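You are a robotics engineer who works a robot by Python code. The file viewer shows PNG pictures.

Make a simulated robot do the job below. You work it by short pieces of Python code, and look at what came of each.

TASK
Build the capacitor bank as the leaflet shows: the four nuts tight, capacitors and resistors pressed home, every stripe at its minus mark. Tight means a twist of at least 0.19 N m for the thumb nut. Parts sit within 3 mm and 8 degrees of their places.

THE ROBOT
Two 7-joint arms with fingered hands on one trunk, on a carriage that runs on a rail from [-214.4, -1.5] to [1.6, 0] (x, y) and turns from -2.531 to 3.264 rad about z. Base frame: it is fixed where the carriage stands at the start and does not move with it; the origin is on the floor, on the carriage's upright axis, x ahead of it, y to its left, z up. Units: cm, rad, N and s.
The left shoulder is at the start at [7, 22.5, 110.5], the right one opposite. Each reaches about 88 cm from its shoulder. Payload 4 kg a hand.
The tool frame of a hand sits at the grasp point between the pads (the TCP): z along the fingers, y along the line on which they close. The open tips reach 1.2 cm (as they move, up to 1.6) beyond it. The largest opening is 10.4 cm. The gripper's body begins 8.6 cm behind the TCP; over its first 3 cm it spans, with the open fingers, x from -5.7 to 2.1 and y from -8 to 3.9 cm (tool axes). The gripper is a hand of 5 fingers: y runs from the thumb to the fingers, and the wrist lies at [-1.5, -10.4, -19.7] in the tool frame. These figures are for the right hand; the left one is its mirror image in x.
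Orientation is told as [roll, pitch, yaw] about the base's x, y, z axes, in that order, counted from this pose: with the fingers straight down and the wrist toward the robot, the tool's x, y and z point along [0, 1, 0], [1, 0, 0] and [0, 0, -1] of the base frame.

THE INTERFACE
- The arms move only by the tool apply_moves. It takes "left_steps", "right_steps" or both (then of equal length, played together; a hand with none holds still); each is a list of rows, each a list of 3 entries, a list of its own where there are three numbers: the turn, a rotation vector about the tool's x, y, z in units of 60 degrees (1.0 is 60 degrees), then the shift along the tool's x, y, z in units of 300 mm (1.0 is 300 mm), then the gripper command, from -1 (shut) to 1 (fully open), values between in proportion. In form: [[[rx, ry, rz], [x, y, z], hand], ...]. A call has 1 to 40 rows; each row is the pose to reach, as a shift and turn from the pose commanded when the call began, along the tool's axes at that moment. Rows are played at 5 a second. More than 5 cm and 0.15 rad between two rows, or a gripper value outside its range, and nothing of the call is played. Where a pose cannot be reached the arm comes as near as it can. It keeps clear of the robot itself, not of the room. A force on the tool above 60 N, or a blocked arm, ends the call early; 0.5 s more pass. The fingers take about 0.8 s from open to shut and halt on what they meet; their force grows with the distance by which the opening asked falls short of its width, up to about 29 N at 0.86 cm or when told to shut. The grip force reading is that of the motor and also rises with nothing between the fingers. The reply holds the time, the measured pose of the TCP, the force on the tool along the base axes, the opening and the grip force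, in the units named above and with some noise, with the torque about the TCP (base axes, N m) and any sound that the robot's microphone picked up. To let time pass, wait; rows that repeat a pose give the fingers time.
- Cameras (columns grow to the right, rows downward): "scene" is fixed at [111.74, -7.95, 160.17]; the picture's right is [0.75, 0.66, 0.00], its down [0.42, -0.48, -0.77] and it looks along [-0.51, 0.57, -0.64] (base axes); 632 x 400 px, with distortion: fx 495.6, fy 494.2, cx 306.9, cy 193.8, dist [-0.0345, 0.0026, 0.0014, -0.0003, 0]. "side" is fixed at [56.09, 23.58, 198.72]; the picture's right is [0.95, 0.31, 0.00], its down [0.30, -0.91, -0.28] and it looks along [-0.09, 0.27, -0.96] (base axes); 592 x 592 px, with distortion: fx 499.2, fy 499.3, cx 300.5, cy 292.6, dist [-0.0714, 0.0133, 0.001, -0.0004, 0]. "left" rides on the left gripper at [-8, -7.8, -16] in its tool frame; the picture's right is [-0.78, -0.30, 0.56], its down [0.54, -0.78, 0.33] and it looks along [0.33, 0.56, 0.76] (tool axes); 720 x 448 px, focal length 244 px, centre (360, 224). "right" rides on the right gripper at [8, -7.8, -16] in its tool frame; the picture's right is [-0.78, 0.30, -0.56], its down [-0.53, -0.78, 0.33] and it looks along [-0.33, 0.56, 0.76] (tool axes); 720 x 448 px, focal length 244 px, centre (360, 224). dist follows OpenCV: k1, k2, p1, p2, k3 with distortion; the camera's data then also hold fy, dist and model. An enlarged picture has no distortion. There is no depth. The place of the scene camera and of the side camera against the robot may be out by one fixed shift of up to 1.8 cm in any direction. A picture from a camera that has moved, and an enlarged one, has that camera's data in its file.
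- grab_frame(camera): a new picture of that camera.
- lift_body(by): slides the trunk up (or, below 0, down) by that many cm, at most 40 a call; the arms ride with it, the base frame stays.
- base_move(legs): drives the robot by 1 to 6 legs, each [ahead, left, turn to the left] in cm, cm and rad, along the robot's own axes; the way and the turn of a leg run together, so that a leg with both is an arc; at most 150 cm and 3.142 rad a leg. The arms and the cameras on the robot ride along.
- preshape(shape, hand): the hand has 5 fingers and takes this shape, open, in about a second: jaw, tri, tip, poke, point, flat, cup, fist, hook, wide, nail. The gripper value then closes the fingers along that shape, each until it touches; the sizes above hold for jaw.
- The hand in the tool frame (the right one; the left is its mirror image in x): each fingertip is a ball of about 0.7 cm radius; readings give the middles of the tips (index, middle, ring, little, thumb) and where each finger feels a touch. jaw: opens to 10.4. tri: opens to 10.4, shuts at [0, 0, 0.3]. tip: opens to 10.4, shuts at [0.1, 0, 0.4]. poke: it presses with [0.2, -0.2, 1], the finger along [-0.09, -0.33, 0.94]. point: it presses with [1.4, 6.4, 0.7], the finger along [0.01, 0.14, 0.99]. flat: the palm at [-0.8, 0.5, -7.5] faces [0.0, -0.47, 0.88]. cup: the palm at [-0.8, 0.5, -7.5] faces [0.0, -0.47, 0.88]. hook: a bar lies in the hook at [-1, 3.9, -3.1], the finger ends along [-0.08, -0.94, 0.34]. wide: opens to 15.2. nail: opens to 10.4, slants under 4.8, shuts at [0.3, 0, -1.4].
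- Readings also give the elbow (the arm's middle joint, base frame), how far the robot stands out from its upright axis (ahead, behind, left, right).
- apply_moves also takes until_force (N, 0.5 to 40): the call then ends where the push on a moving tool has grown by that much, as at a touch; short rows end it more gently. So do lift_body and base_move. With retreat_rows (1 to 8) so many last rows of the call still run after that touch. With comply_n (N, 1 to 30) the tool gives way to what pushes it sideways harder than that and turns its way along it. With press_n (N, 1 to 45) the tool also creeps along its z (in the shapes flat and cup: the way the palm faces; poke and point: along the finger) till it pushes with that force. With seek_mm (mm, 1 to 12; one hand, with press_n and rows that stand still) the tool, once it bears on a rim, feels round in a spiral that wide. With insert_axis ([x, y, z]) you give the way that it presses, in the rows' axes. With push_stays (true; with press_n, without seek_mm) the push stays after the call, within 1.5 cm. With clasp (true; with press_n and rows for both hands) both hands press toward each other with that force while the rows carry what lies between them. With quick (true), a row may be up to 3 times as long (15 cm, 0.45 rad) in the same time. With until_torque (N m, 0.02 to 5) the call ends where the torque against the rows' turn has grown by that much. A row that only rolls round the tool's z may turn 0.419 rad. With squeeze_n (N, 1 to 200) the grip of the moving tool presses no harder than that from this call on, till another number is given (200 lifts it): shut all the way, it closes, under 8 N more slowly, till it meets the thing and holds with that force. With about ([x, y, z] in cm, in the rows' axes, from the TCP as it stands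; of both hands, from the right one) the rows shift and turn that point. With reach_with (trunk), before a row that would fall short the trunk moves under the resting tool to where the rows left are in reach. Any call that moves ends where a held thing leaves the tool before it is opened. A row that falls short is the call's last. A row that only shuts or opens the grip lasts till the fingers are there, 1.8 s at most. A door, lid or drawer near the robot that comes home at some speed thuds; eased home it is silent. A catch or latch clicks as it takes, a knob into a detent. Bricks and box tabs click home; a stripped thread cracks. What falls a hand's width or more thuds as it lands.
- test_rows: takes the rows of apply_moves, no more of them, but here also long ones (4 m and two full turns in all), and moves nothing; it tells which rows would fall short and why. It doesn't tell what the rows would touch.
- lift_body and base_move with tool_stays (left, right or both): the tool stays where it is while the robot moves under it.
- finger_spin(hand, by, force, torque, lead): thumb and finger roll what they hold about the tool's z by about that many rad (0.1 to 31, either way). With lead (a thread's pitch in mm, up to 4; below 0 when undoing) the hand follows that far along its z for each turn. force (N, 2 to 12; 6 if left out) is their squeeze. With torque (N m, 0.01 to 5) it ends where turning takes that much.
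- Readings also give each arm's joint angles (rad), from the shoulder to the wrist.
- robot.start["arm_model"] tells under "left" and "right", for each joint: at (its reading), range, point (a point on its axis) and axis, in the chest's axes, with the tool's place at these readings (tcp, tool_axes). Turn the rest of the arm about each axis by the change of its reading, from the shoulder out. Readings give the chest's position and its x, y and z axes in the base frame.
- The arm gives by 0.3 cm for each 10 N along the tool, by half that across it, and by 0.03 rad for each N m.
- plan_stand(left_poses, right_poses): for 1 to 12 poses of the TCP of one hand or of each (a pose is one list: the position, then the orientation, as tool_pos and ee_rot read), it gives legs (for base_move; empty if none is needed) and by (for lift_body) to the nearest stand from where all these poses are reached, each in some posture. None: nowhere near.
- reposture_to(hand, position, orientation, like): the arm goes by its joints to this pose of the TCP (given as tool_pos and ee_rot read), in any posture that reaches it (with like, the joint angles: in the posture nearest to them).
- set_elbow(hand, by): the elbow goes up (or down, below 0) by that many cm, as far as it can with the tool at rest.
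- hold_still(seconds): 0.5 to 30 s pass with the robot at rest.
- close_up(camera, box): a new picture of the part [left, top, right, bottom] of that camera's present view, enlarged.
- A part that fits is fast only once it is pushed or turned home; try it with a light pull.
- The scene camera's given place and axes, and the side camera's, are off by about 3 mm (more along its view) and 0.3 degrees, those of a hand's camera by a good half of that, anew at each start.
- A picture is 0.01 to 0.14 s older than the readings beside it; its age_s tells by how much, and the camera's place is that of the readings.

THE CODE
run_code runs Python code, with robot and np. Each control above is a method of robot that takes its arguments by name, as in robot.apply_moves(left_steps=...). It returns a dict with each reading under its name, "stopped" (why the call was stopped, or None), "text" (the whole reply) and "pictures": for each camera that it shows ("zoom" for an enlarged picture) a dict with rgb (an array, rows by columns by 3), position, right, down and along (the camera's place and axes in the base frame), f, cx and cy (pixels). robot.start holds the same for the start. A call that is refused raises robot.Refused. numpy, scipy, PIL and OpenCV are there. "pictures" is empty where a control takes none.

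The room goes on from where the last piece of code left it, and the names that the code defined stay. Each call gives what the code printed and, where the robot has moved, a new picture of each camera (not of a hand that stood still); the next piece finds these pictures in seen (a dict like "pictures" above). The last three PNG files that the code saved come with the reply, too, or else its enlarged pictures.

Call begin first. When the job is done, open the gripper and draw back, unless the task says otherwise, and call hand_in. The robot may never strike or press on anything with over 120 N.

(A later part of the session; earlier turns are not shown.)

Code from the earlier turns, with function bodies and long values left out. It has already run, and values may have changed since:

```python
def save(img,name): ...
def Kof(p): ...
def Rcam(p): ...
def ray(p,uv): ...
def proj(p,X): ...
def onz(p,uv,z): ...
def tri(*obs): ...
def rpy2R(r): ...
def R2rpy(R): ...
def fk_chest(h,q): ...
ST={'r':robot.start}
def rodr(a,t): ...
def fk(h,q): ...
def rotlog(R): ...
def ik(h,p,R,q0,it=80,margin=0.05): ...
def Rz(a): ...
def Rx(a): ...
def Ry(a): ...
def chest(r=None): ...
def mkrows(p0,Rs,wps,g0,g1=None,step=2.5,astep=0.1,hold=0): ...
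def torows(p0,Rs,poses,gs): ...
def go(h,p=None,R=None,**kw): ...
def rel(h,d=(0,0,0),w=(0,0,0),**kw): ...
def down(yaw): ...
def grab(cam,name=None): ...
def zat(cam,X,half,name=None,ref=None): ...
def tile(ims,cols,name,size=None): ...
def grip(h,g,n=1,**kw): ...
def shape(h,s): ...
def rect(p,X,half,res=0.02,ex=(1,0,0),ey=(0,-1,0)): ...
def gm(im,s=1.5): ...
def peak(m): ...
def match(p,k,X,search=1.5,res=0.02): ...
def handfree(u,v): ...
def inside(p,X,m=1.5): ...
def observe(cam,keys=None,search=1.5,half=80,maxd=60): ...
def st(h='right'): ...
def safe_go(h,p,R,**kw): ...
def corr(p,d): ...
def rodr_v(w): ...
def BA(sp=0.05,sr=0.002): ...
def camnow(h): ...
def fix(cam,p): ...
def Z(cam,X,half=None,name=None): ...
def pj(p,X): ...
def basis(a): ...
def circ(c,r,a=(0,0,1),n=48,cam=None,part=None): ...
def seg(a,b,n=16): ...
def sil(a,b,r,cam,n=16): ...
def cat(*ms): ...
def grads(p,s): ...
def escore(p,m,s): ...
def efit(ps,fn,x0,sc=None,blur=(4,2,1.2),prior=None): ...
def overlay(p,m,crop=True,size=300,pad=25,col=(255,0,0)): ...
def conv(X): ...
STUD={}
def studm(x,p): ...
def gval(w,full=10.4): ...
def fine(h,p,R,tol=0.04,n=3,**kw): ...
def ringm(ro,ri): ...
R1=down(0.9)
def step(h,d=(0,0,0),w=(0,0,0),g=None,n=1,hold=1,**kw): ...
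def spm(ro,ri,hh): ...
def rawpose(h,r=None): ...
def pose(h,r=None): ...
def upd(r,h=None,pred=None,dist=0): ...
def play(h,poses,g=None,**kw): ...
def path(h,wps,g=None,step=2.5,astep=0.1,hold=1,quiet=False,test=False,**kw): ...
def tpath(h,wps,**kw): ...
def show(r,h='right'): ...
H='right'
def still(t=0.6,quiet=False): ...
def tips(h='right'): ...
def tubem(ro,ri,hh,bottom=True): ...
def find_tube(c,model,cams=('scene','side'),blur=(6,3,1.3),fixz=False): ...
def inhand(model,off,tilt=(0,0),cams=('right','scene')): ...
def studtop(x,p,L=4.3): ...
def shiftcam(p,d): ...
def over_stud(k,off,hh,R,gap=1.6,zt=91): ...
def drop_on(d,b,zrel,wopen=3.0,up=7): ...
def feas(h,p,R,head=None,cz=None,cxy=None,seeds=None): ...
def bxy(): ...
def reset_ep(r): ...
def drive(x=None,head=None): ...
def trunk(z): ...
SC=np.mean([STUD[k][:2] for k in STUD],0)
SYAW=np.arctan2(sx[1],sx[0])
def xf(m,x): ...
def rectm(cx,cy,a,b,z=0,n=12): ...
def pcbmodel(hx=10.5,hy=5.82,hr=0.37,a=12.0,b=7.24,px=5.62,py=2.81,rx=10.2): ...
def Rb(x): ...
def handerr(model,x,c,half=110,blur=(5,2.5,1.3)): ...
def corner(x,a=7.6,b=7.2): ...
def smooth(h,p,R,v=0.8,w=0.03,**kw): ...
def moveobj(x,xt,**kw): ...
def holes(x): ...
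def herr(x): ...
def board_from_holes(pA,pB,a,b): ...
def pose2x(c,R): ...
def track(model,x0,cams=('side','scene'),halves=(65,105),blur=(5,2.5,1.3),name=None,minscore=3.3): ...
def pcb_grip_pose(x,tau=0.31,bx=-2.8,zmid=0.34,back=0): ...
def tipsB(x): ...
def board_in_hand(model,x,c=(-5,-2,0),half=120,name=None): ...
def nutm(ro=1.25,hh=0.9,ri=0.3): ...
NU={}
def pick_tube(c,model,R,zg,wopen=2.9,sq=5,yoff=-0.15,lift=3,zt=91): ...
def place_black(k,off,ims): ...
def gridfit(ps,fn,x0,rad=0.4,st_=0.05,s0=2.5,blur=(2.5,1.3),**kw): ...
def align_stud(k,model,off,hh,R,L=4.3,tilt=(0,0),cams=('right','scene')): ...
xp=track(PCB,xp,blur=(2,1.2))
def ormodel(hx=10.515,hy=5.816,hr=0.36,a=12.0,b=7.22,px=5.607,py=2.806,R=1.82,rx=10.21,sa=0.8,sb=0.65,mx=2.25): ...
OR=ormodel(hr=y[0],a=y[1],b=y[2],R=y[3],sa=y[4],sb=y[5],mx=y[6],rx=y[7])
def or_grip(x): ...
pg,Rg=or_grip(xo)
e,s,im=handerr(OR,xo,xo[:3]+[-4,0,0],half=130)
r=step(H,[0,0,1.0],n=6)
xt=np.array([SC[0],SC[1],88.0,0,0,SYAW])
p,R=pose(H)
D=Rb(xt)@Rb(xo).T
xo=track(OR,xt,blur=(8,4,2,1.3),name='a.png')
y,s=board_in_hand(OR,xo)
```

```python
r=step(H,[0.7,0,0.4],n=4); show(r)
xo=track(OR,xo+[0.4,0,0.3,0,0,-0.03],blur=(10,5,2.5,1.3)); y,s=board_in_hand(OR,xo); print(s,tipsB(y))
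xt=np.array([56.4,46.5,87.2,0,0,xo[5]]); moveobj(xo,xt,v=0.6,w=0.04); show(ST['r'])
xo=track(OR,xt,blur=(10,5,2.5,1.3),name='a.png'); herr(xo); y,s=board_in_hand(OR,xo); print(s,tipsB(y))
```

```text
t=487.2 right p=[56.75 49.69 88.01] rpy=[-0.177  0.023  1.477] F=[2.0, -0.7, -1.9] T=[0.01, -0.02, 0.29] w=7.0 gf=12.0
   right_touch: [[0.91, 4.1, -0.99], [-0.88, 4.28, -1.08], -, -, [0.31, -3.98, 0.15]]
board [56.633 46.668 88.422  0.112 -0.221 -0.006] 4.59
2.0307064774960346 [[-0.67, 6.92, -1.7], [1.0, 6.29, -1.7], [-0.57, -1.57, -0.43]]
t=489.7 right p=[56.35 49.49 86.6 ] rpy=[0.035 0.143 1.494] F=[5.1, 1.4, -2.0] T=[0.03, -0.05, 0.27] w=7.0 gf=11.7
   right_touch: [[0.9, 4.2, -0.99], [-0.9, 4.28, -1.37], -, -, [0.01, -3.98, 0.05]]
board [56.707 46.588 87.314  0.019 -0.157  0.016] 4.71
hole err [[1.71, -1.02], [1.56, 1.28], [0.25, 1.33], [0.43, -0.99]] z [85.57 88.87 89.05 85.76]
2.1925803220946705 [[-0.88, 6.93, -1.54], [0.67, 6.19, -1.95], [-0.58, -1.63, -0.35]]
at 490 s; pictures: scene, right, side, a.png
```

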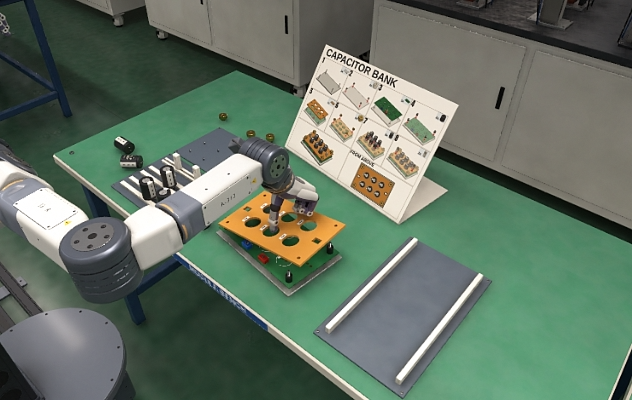

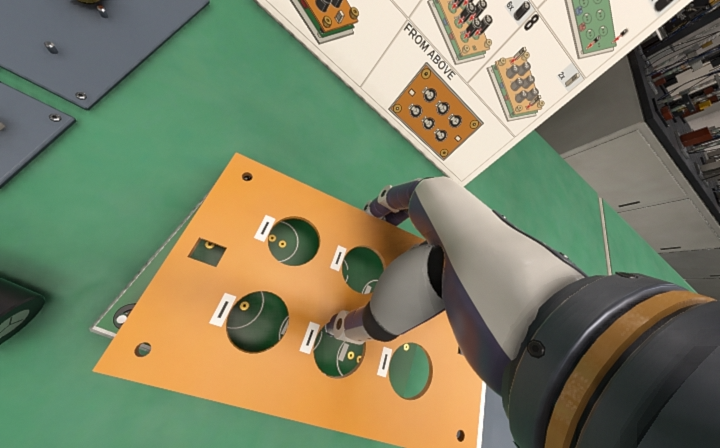

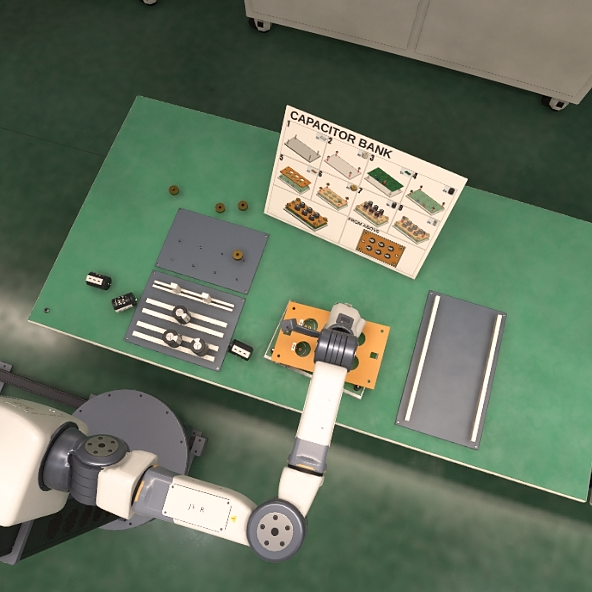

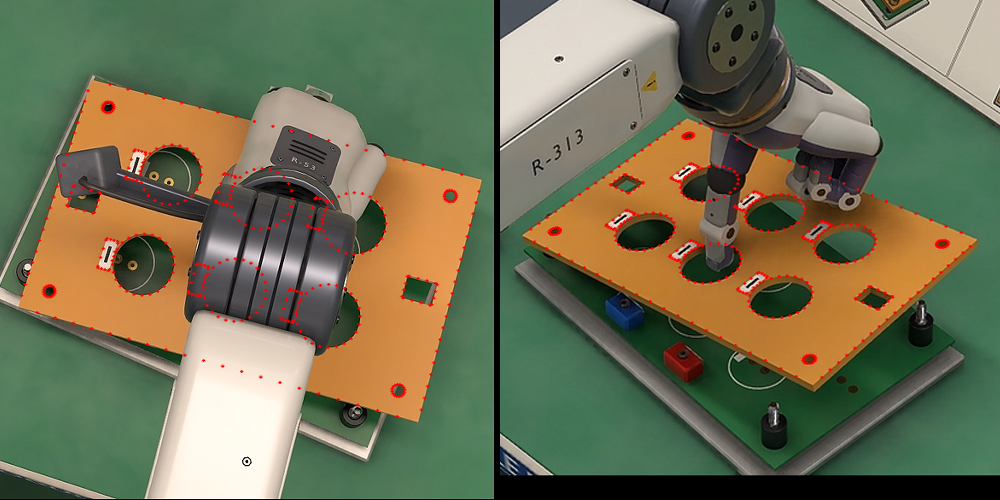

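```python
r=step(H,[1.0,0.1,0.9],n=6); r=still()
xo=track(OR,xo+[0.5,0,0.8,0,0.04,-0.05],blur=(14,8,4,2,1.3),name='a.png'); herr(xo); y,s=board_in_hand(OR,xo); print(s,tipsB(y))
```

```text
t=492.0 right p=[57.21 49.51 87.4 ] rpy=[0.037 0.143 1.488] F=[0.1, -0.31, -1.54] T=[0.05, -0.02, -0.01] w=6.78 gf=12.9
   right_touch: [[0.93, 4.17, -1.02], [-0.9, 4.11, -1.13], -, -, [0.24, -4.02, 0.06]]
board [57.28  46.571 88.174  0.006 -0.04  -0.029] 4.78
hole err [[1.89, -0.57], [1.98, 0.8], [1.21, 0.85], [1.15, -0.54]] z [87.71 88.55 88.64 87.8 ]
2.076898712826582 [[-0.83, 6.95, -1.7], [0.82, 6.28, -1.69], [-0.53, -1.61, -0.35]]
at 492 s; pictures: scene, right, side, a.png
```

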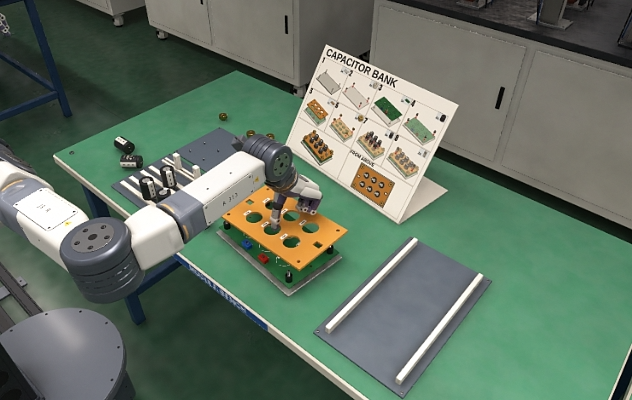

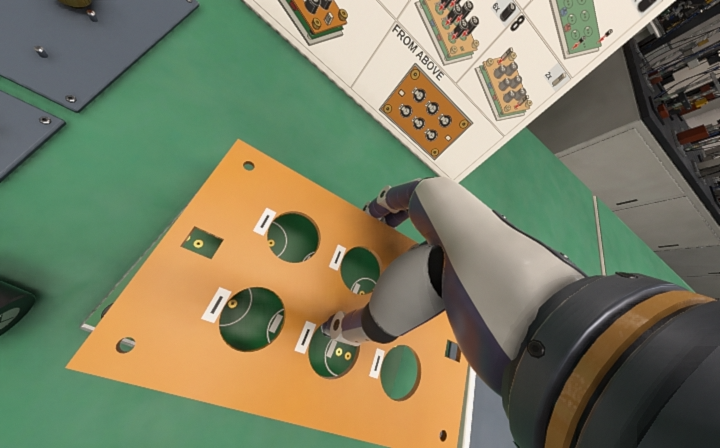

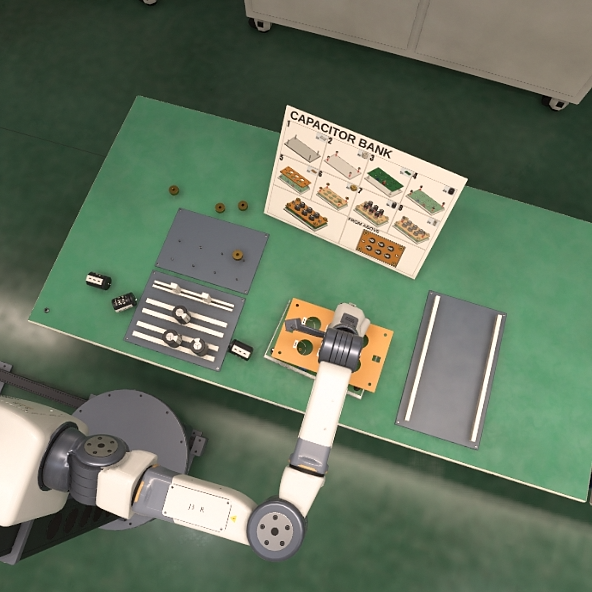

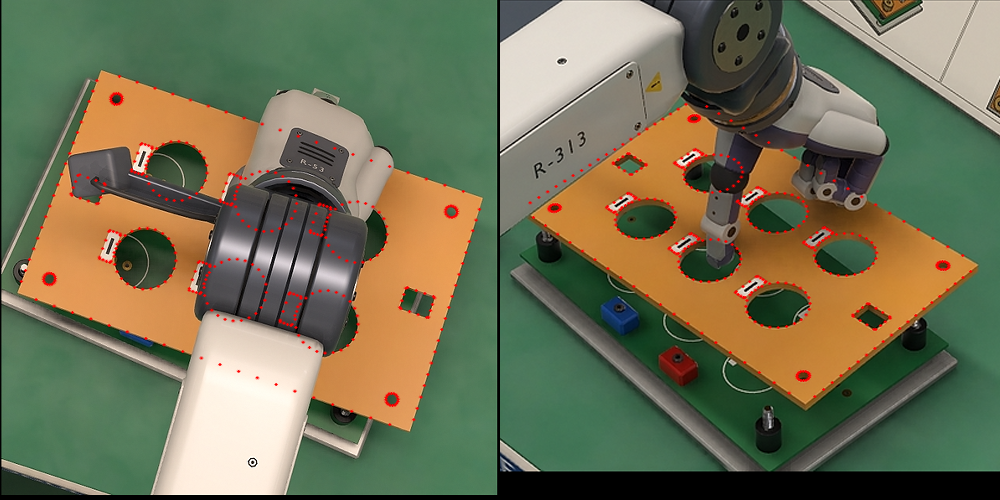

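```python
xt=np.array([SC[0],SC[1],86.9,0,0,SYAW]); r=moveobj(xo,xt,v=0.6,w=0.04); show(r)
xo=track(OR,xt,blur=(10,5,2.5,1.3),name='a.png'); m=herr(xo); y,s=board_in_hand(OR,xo); print(s,tipsB(y))
assert m<0.8 and np.hypot(*xo[3:5])<0.08
xt=np.array([SC[0],SC[1],85.95,0,0,SYAW]); r=moveobj(xo,xt,v=0.4,w=0.03); show(r)
xo=track(OR,xt,blur=(8,4,2,1.3),name='a.png'); m=herr(xo)
```

```text
t=493.5 right p=[55.78 49.38 86.19] rpy=[0.074 0.16  1.426] F=[0.0, -0.4, -1.9] T=[0.09, -0.02, -0.01] w=6.76 gf=12.2
   right_touch: [[1.06, 4.05, -0.96], [-0.91, 4.15, -1.26], -, -, [-0.03, -3.96, 0.02]]
board [55.795 46.416 86.848 -0.002  0.011 -0.072] 4.7
hole err [[0.17, -0.27], [0.23, 0.21], [-0.04, 0.23], [-0.07, -0.26]] z [86.97 86.75 86.72 86.94]
2.0567805735123437 [[-0.88, 6.91, -1.66], [0.86, 6.24, -1.66], [-0.56, -1.57, -0.29]]
t=494.6 right p=[55.83 49.3  85.26] rpy=[0.069 0.15  1.406] F=[-0.1, -0.4, -2.0] T=[0.06, 0.0, 0.01] w=6.72 gf=12.2
   right_touch: [[1.02, 4.16, -1.04], [-0.85, 4.22, -1.12], -, -, [0.2, -3.92, 0.03]]
board [55.676 46.395 85.985  0.006  0.009 -0.107] 4.68
hole err [[-0.12, 0.1], [-0.12, -0.16], [0.01, -0.17], [0.05, 0.07]] z [86.06 85.85 85.91 86.12]
at 495 s; pictures: scene, right, side, a.png
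```

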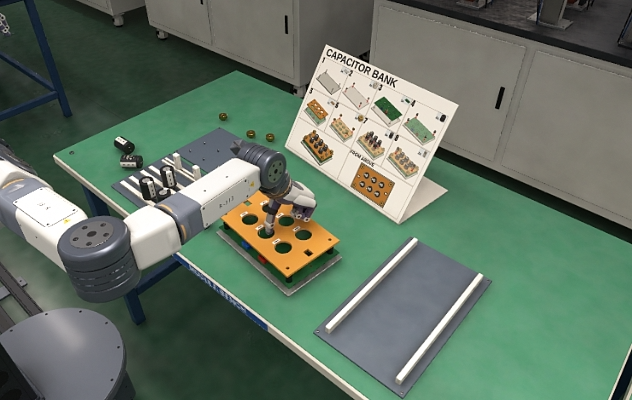

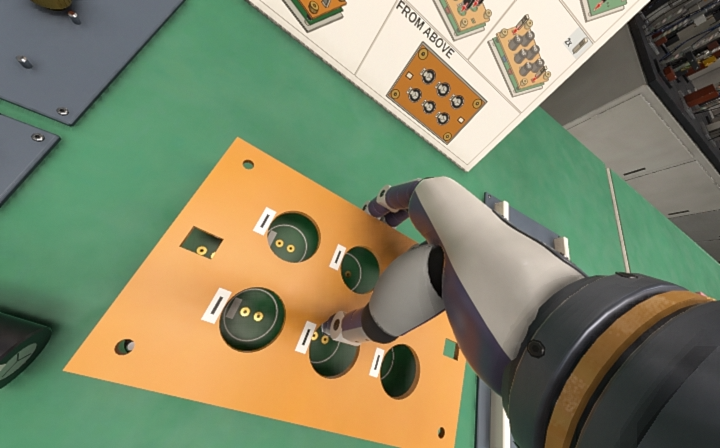

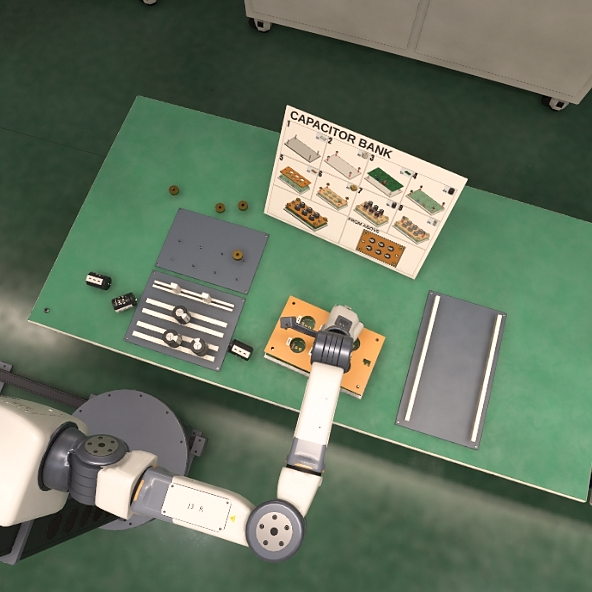

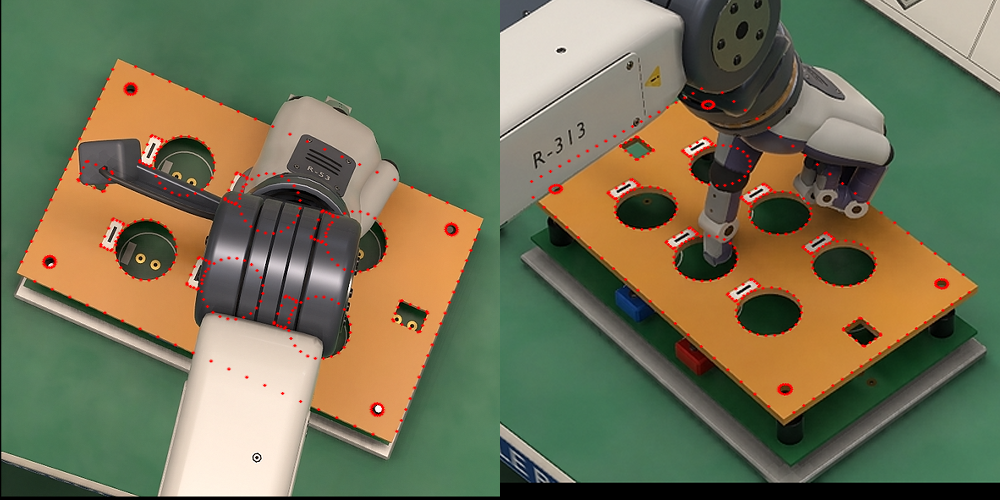

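```python
xt=np.array([SC[0],SC[1],85.78,0.001,0.002,SYAW-0.002]); r=moveobj(xo,xt,v=0.3,w=0.02)
xo=track(OR,xt,blur=(6,3,1.3),name='a.png'); m=herr(xo)
assert m<0.16
r=step(H,[0,0,-1.0],n=7,until_force=3); show(r)
xo=track(OR,xo+[0,0,-0.8,0,0,0],blur=(8,4,2,1.3),name='a.png'); m=herr(xo)
```

```text
board [55.664 46.482 85.785 -0.002 -0.001 -0.098] 4.67
hole err [[-0.09, 0.09], [-0.07, 0.01], [-0.04, 0.01], [-0.03, 0.07]] z [85.79 85.81 85.79 85.76]
t=497.4 right p=[55.73 49.5  84.12] rpy=[0.059 0.158 1.413] F=[-0.1, 0.4, 0.1] T=[0.07, -0.02, 0.0] w=6.71 gf=12.4
   right_touch: [[0.96, 4.02, -1.06], [-0.9, 4.2, -1.28], -, -, [0.11, -4.01, -0.06]]
board [55.676 46.51  84.921 -0.007 -0.067 -0.088] 4.49
hole err [[0.0, -0.0], [-0.02, 0.15], [-0.1, 0.16], [-0.06, -0.01]] z [84.22 85.64 85.62 84.2 ]
at 498 s; pictures: scene, right, side, a.png
```

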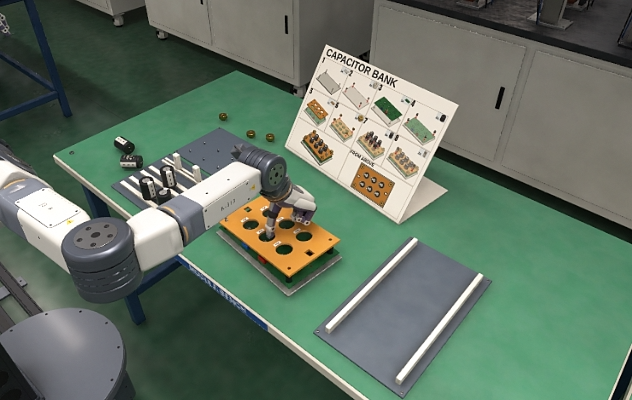

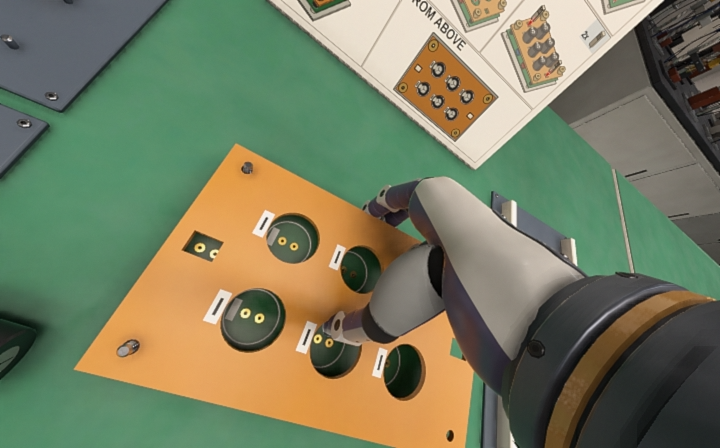

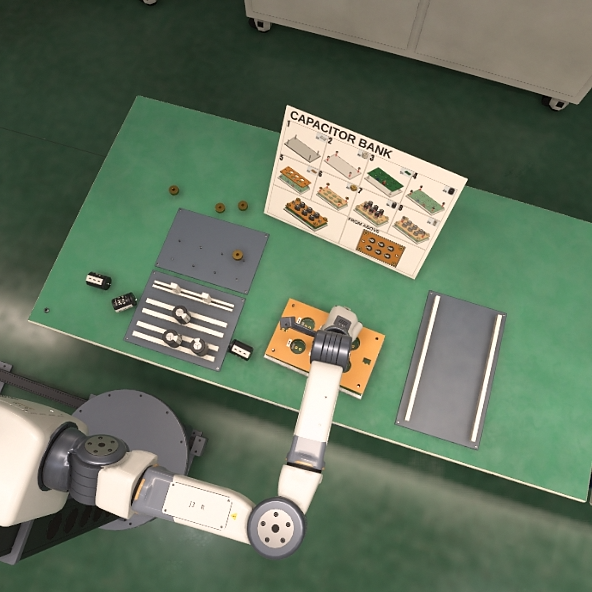

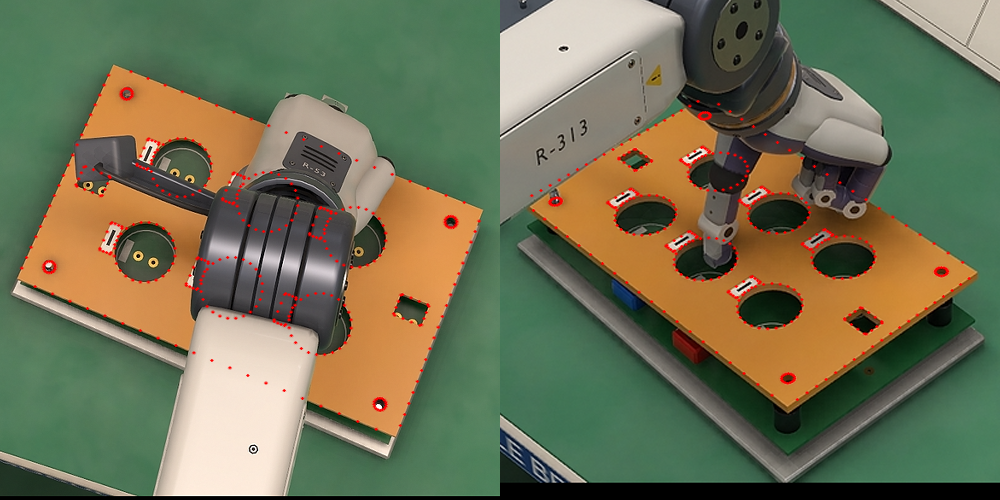

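```python
r=step(H,[0.06,-0.14,0],w=[0,0,-0.012],n=4); show(r)
xo=track(OR,xo,blur=(8,4,2,1.3),name='a.png'); m=herr(xo)
```

```text
t=498.6 right p=[55.94 49.17 84.09] rpy=[0.059 0.157 1.398] F=[-1.0, 1.8, -2.4] T=[0.07, 0.0, 0.07] w=6.69 gf=11.8
   right_touch: [[1.03, 4.07, -1.07], [-0.88, 4.2, -1.12], -, -, [0.11, -4.0, 0.04]]
board [55.759 46.355 84.779  0.001 -0.03  -0.1  ] 4.55
hole err [[0.01, -0.02], [0.01, -0.13], [0.06, -0.13], [0.08, -0.04]] z [84.44 85.07 85.11 84.49]
at 499 s; pictures: scene, side, a.png
```

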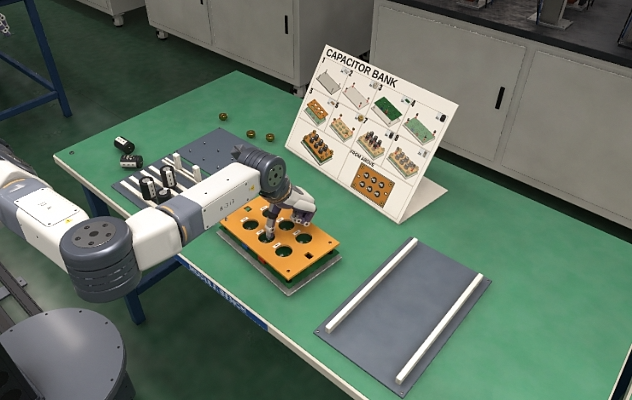

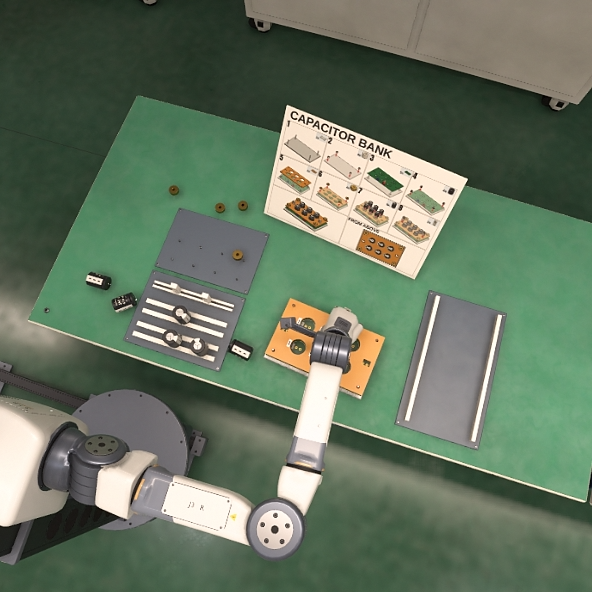

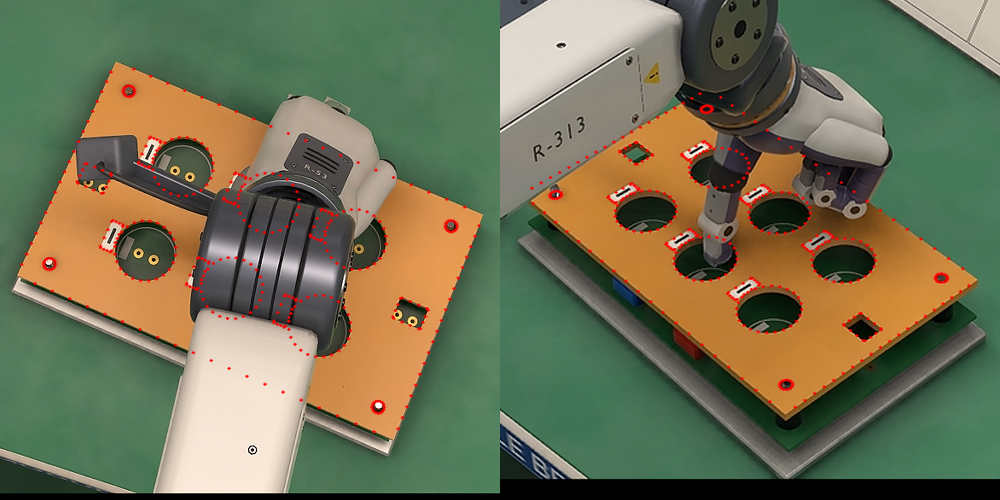

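```python
r=step(H,[-0.04,0.08,-0.1],w=[0,0,0.006],n=2)
for w in [7.5,8.5,9.7]: r=grip(H,gval(w),n=2)
r=step(H,[0.05,0.5,0.1],n=3,until_force=3); show(r)
xo=track(OR,np.array([SC[0],SC[1],84.2,0,0,SYAW]),blur=(8,4,2,1.3),name='a.png'); m=herr(xo); print(tipsB(xo))
```

```text
t=503.5 right p=[55.99 49.69 83.93] rpy=[0.058 0.157 1.406] F=[0.0, 0.0, 0.3] T=[-0.02, 0.0, -0.01] w=9.65 gf=0.1
board [55.673 46.325 84.173 -0.001 -0.    -0.095] 4.37
hole err [[-0.06, -0.1], [-0.04, -0.11], [-0.05, -0.11], [-0.04, -0.12]] z [84.18 84.18 84.17 84.17]
[[-0.6, 8.83, -1.41], [1.23, 8.67, -1.57], [-0.39, -2.29, 0.26]]
at 504 s; pictures: scene, right, side, a.png
```

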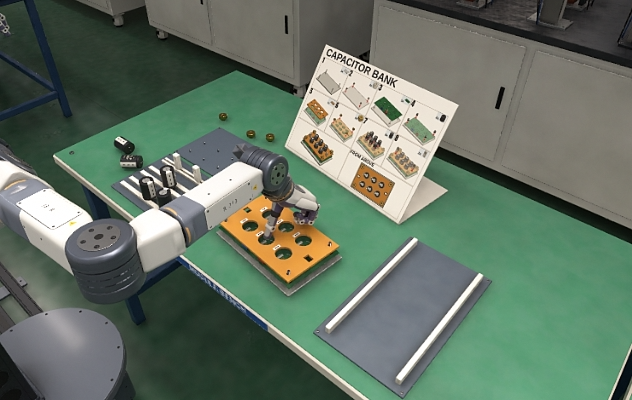

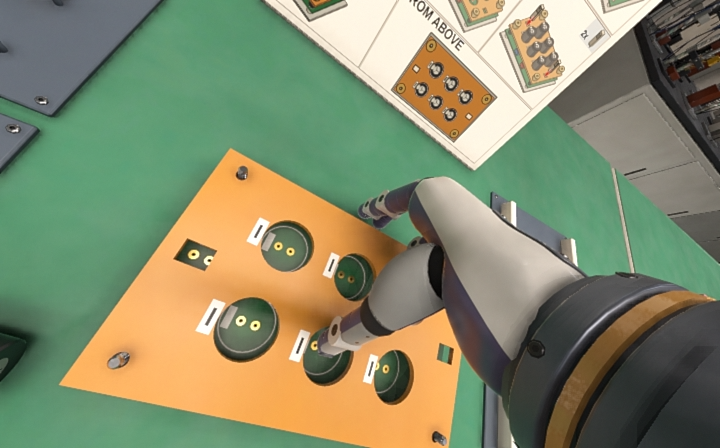

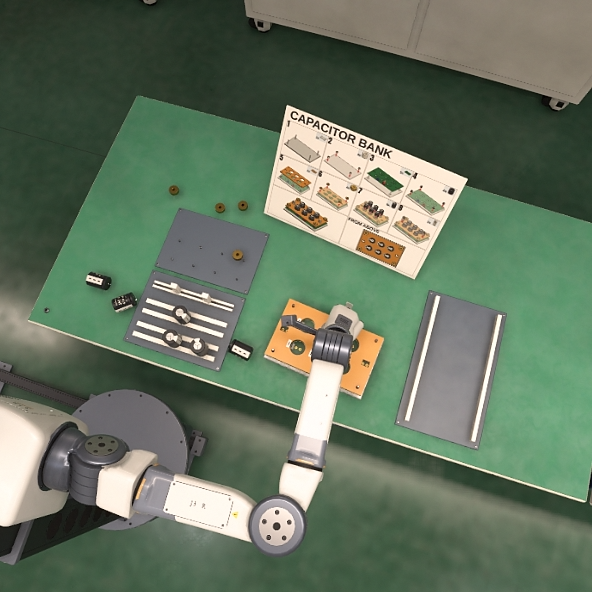

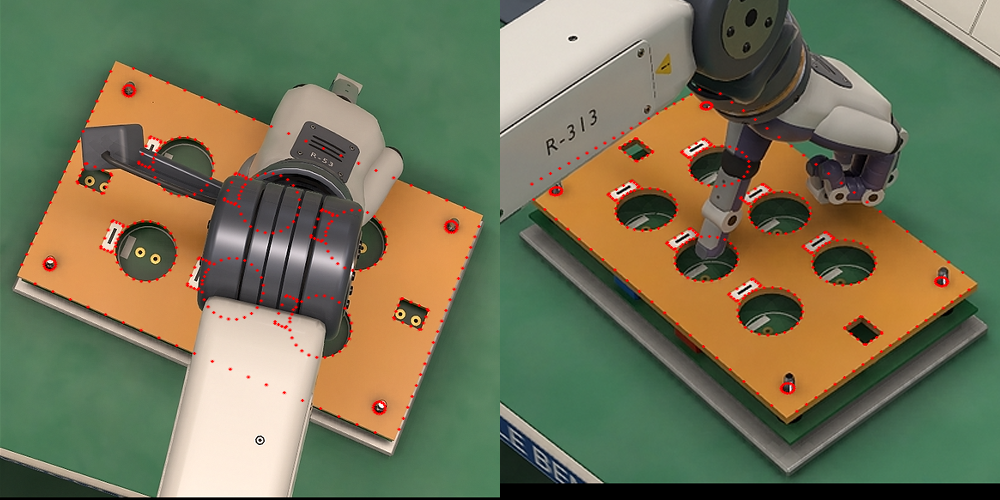

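```python
r=step(H,[0,0,8],n=10,until_force=4); assert not r['stopped']
tpath(H,[([70,22,100],down(1.2))],quiet=True)
def remeasure_studs(L=0.9):
    ims=[];out={}
    for k in STUD:
        S=STUD[k]; ps=[Z(cam,[S[0],S[1],84.5]) for cam in['side','scene']]
        y,s=efit(ps,lambda y,p:studtop(y,p,L),S[:2],blur=(3,1.5,1)); out[k]=y; print(k,y-S[:2],round(s,2))
        ims+=[overlay(p,studtop(y,p,L),size=200,pad=14) for p in ps]
    return out,ims
o,ims=remeasure_studs(); tile(ims,4,'b.png')
xo=track(OR,xo,blur=(2,1.2))
def padmodel():
    ms=[]
    for i in(-1,0,1):
        for j in(-1,1): ms+=[circ([i*5.607+k*0.5,j*2.806,0],0.3,n=12) for k in(-1,1)]
    return cat(*ms)
PADS=padmodel()
q=Z('side',xo[:3],55); y,s=efit([q],lambda y,p:xf(PADS,[y[0],y[1],82.066,0,0,y[2]]),[xp[0],xp[1],xp[5]],sc=[.05,.05,.004],blur=(2,1.2)); print('pcb',y,s,xp)
save(overlay(q,cat(xf(PADS,[y[0],y[1],82.066,0,0,y[2]]),xf(OR,xo)),size=900),'a.png')
```

```text
FL [-0.001  0.003] 4.42
BL [ 0.044 -0.072] 3.83
BR [ 0.046 -0.067] 3.95
FR [ 0.032 -0.038] 4.68
board [55.667 46.333 84.166 -0.002 -0.    -0.095] 5.55
pcb [55.742 46.453 -0.095] 6.453909409725203 [55.747 46.491 82.068 -0.004  0.001 -0.094]
at 510 s; pictures: scene, right, side, b.png, a.png
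```

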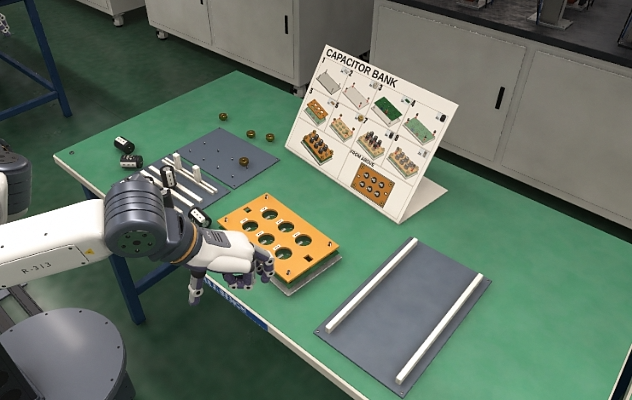

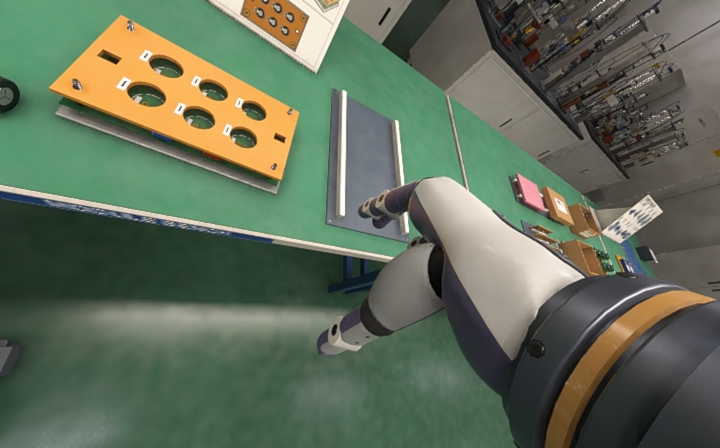

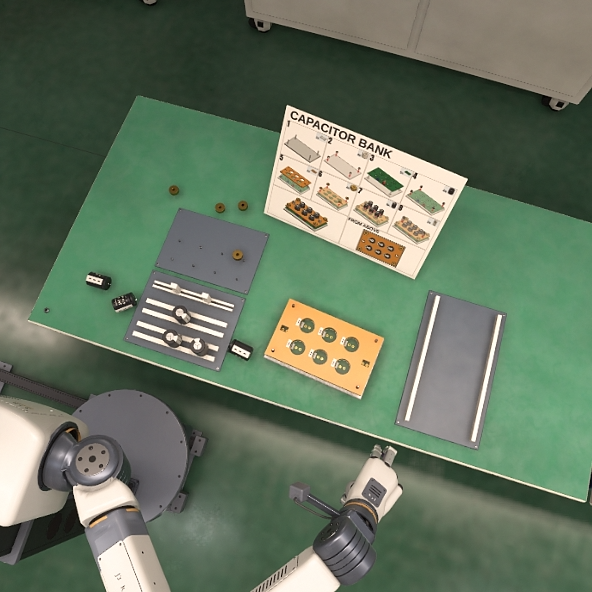

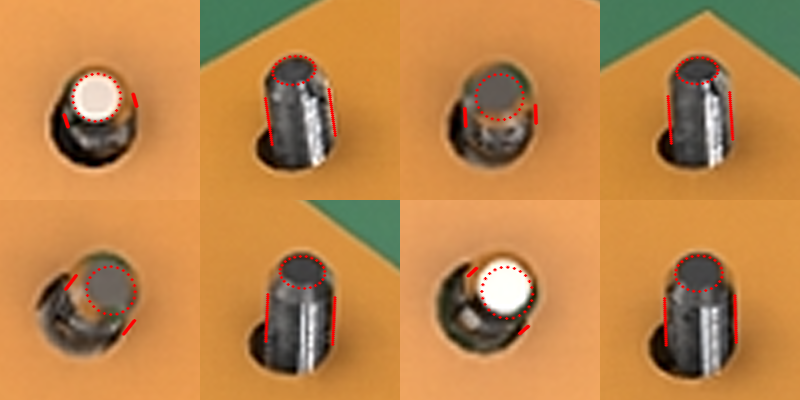

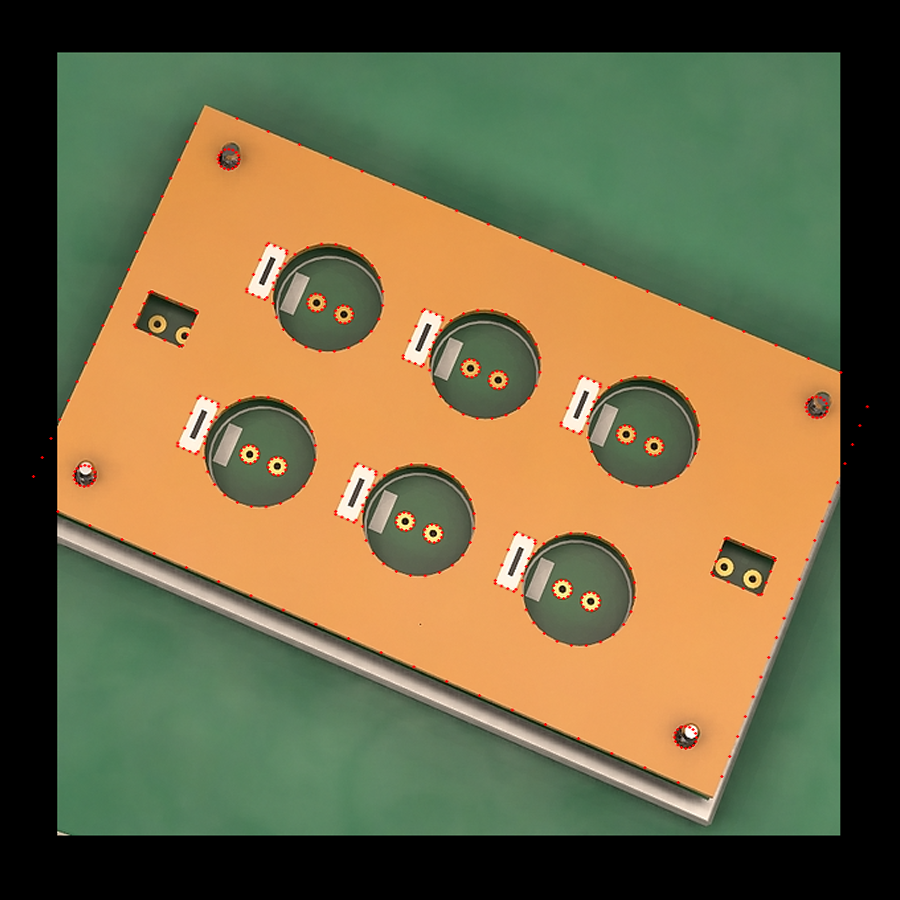

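```python
xp=np.array([55.745,46.465,82.066,0,0,-0.095])
trunk(112); shape(H,'poke'); grip(H,1.0,n=2); tc=tips()[0]; print(tc)
Rk=rpy2R([0,-0.3,1.2]); ey=Rb(xo)[:,1]; ex=Rb(xo)[:,0]
edge=xo[:3]+Rb(xo)@[0,-7.22,-0.25]
a=edge-ey*1.35
tpath(H,[(a+[0,-3,10]-Rk@tc,Rk),(a+[0,0,3]-Rk@tc,Rk)]); tc=tips()[0]
r=go(H,a-Rk@tc,Rk,step=0.4,until_force=2.5); assert not r['stopped']; st()
def orxy():
    q=Z('side',xo[:3],55); y,s=efit([q],lambda y,p:xf(OR,[y[0],y[1],84.166,0,0,y[2]]),[xo[0],xo[1],xo[5]],sc=[.05,.05,.004],blur=(2,1.2)); return y,s
y0,s=orxy(); print(y0,s,tipsB(xo)[0])
for i in range(14):
    r=step(H,ey*(0.15 if i<2 else 0.05)); y,s=orxy(); d=(y[:2]-y0[:2])@ey[:2]; print(i,y,round(d,3),r['right_contact_force'])
    if d>0.085 or s<3.5: break
step(H,-ey*0.8,n=2); step(H,[0,0,6],n=4)
```

```text
chest [  1.67   0.05 112.02] None
[0.16 0.06 0.34]
t=517.5 right p=[54.88 37.51 87.37] rpy=[-0.003 -0.296  1.197] F=[0.5, 0.0, 0.1] T=[0.02, -0.01, -0.01] w=0.03 gf=0.0
t=519.4 right p=[54.98 37.67 84.32] rpy=[ 0.004 -0.301  1.199] F=[-0.3, 0.2, -0.8] T=[0.0, 0.02, -0.01] w=0.03 gf=0.1
   q [1.599, 2.157, -2.019, 2.227, 0.394, -0.562, 1.152] elbow [54.13, -7.72, 110.92] chest [1.67, 0.05, 112.03]
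[55.678 46.334 -0.095] 5.787388666157357 [0.01, -8.54, -0.21]
0 [55.678 46.334 -0.095] 0.0 [-0.4, -0.1, -0.4]
1 [55.677 46.334 -0.095] -0.0 [0.5, 0.2, 0.1]
2 [55.677 46.334 -0.095] -0.0 [0.0, -0.3, -0.6]
3 [55.678 46.334 -0.095] -0.0 [-0.7, 0.2, 0.4]
4 [55.678 46.334 -0.095] -0.0 [-0.4, 0.3, 0.7]
5 [55.676 46.379 -0.096] 0.044 [0.6, -0.9, -0.6]
6 [55.676 46.38  -0.096] 0.045 [-0.1, -0.3, 0.2]
7 [55.689 46.415 -0.095] 0.082 [0.7, 0.1, 0.9]
8 [55.702 46.477 -0.095] 0.145 [-0.1, -1.8, 1.0]
at 527 s; pictures: scene, right, left, side, 764_zoom.png, 766_zoom.png, 768_zoom.png
```

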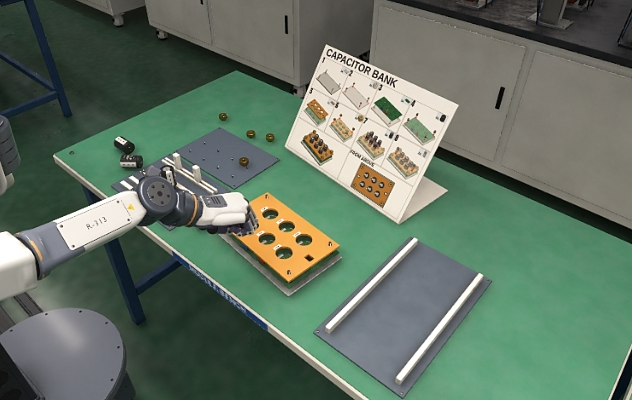

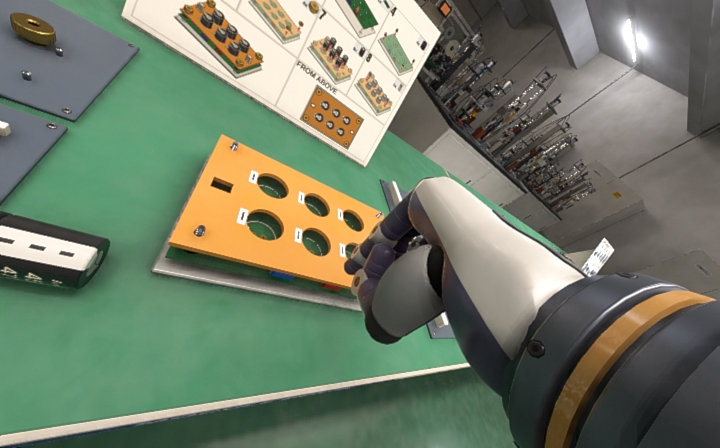

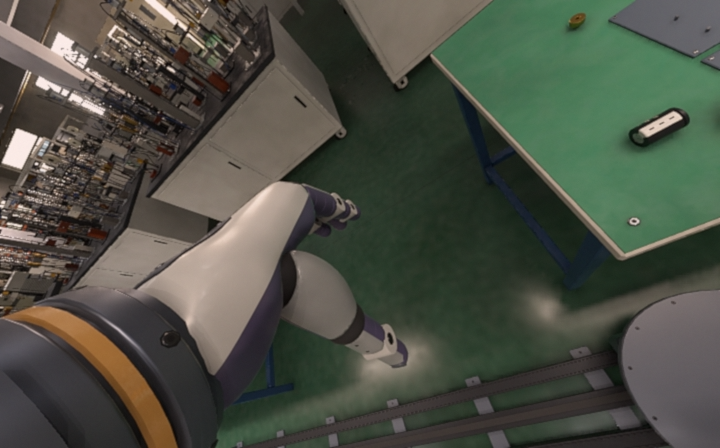

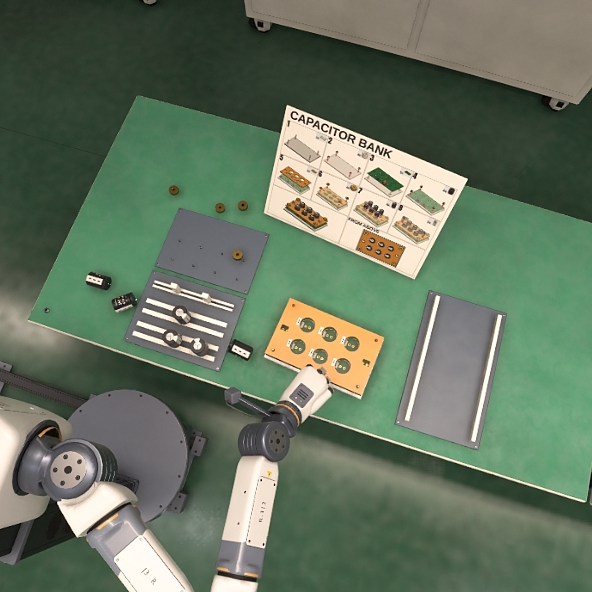

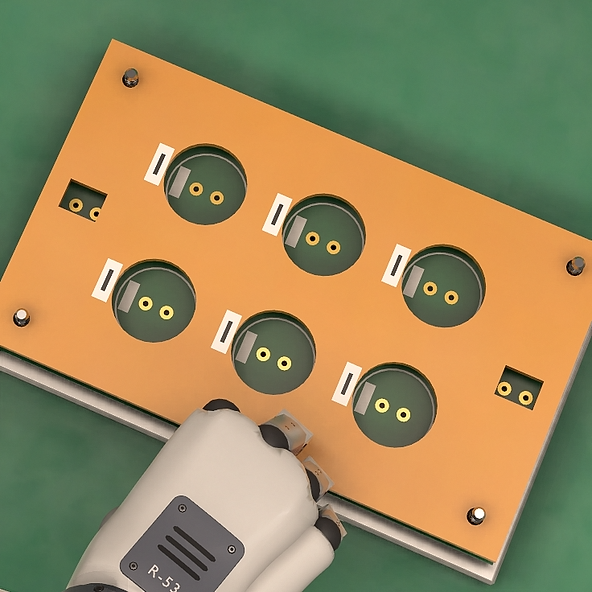

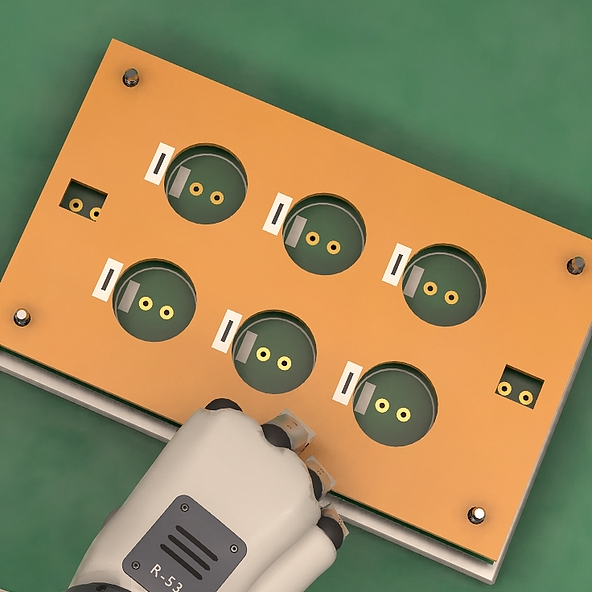

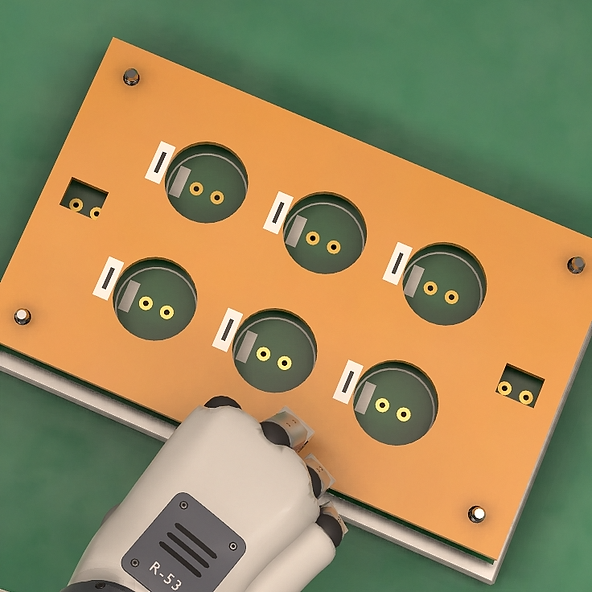

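```python
go(H,[58,30,98],down(1.0),quiet=True); shape(H,'tip'); grip(H,gval(3.9))
trunk(118); drive(-12,1.5)
def nutmodel(x,p):
    c=np.array(x[:3]); a=np.array([x[3],x[4],1.]) if len(x)>3 else np.array([0,0,1.]); a/=np.linalg.norm(a); b=c-a*1.02
    return cat(circ(c-a*0.03,1.262,a,n=64),circ(c-a*0.05,0.33,a,n=24),sil(b,c,1.262,p,8),circ(b+a*0.03,1.262,a,cam=p,part='near',n=64))
ims=pick_tube(NU['n3'],nutmodel,R1,81.93,wopen=3.9,sq=6,yoff=-0.1)
off,x,i2=inhand(nutmodel,[0.05,-0.1,-0.05]); tile(ims+i2,3,'a.png'); Z('scene',pose(H)[0],None,'b.png');
```

```text
chest [  1.64  -0.03 118.  ] None
base [-11.87   -0.04    1.501] None
seen [ 0.166 -0.014  0.   ] 3.63
t=544.9 right p=[28.28 61.95 85.07] rpy=[ 0.001 -0.001  0.902] F=[0.0, 0.3, -0.1] T=[-0.01, 0.0, -0.03] w=2.24 gf=5.8
   right_touch: [[0.02, 1.34, 0.39], -, -, -, [-0.03, -1.16, 0.27]]
[[0.06, 1.66, 0.43], [0.12, -1.76, 0.34]]
in hand [ 0.036  0.075 -0.013] tilt [0.032 0.027] 3.26
at 545 s; pictures: scene, right, left, side, a.png, b.png
```

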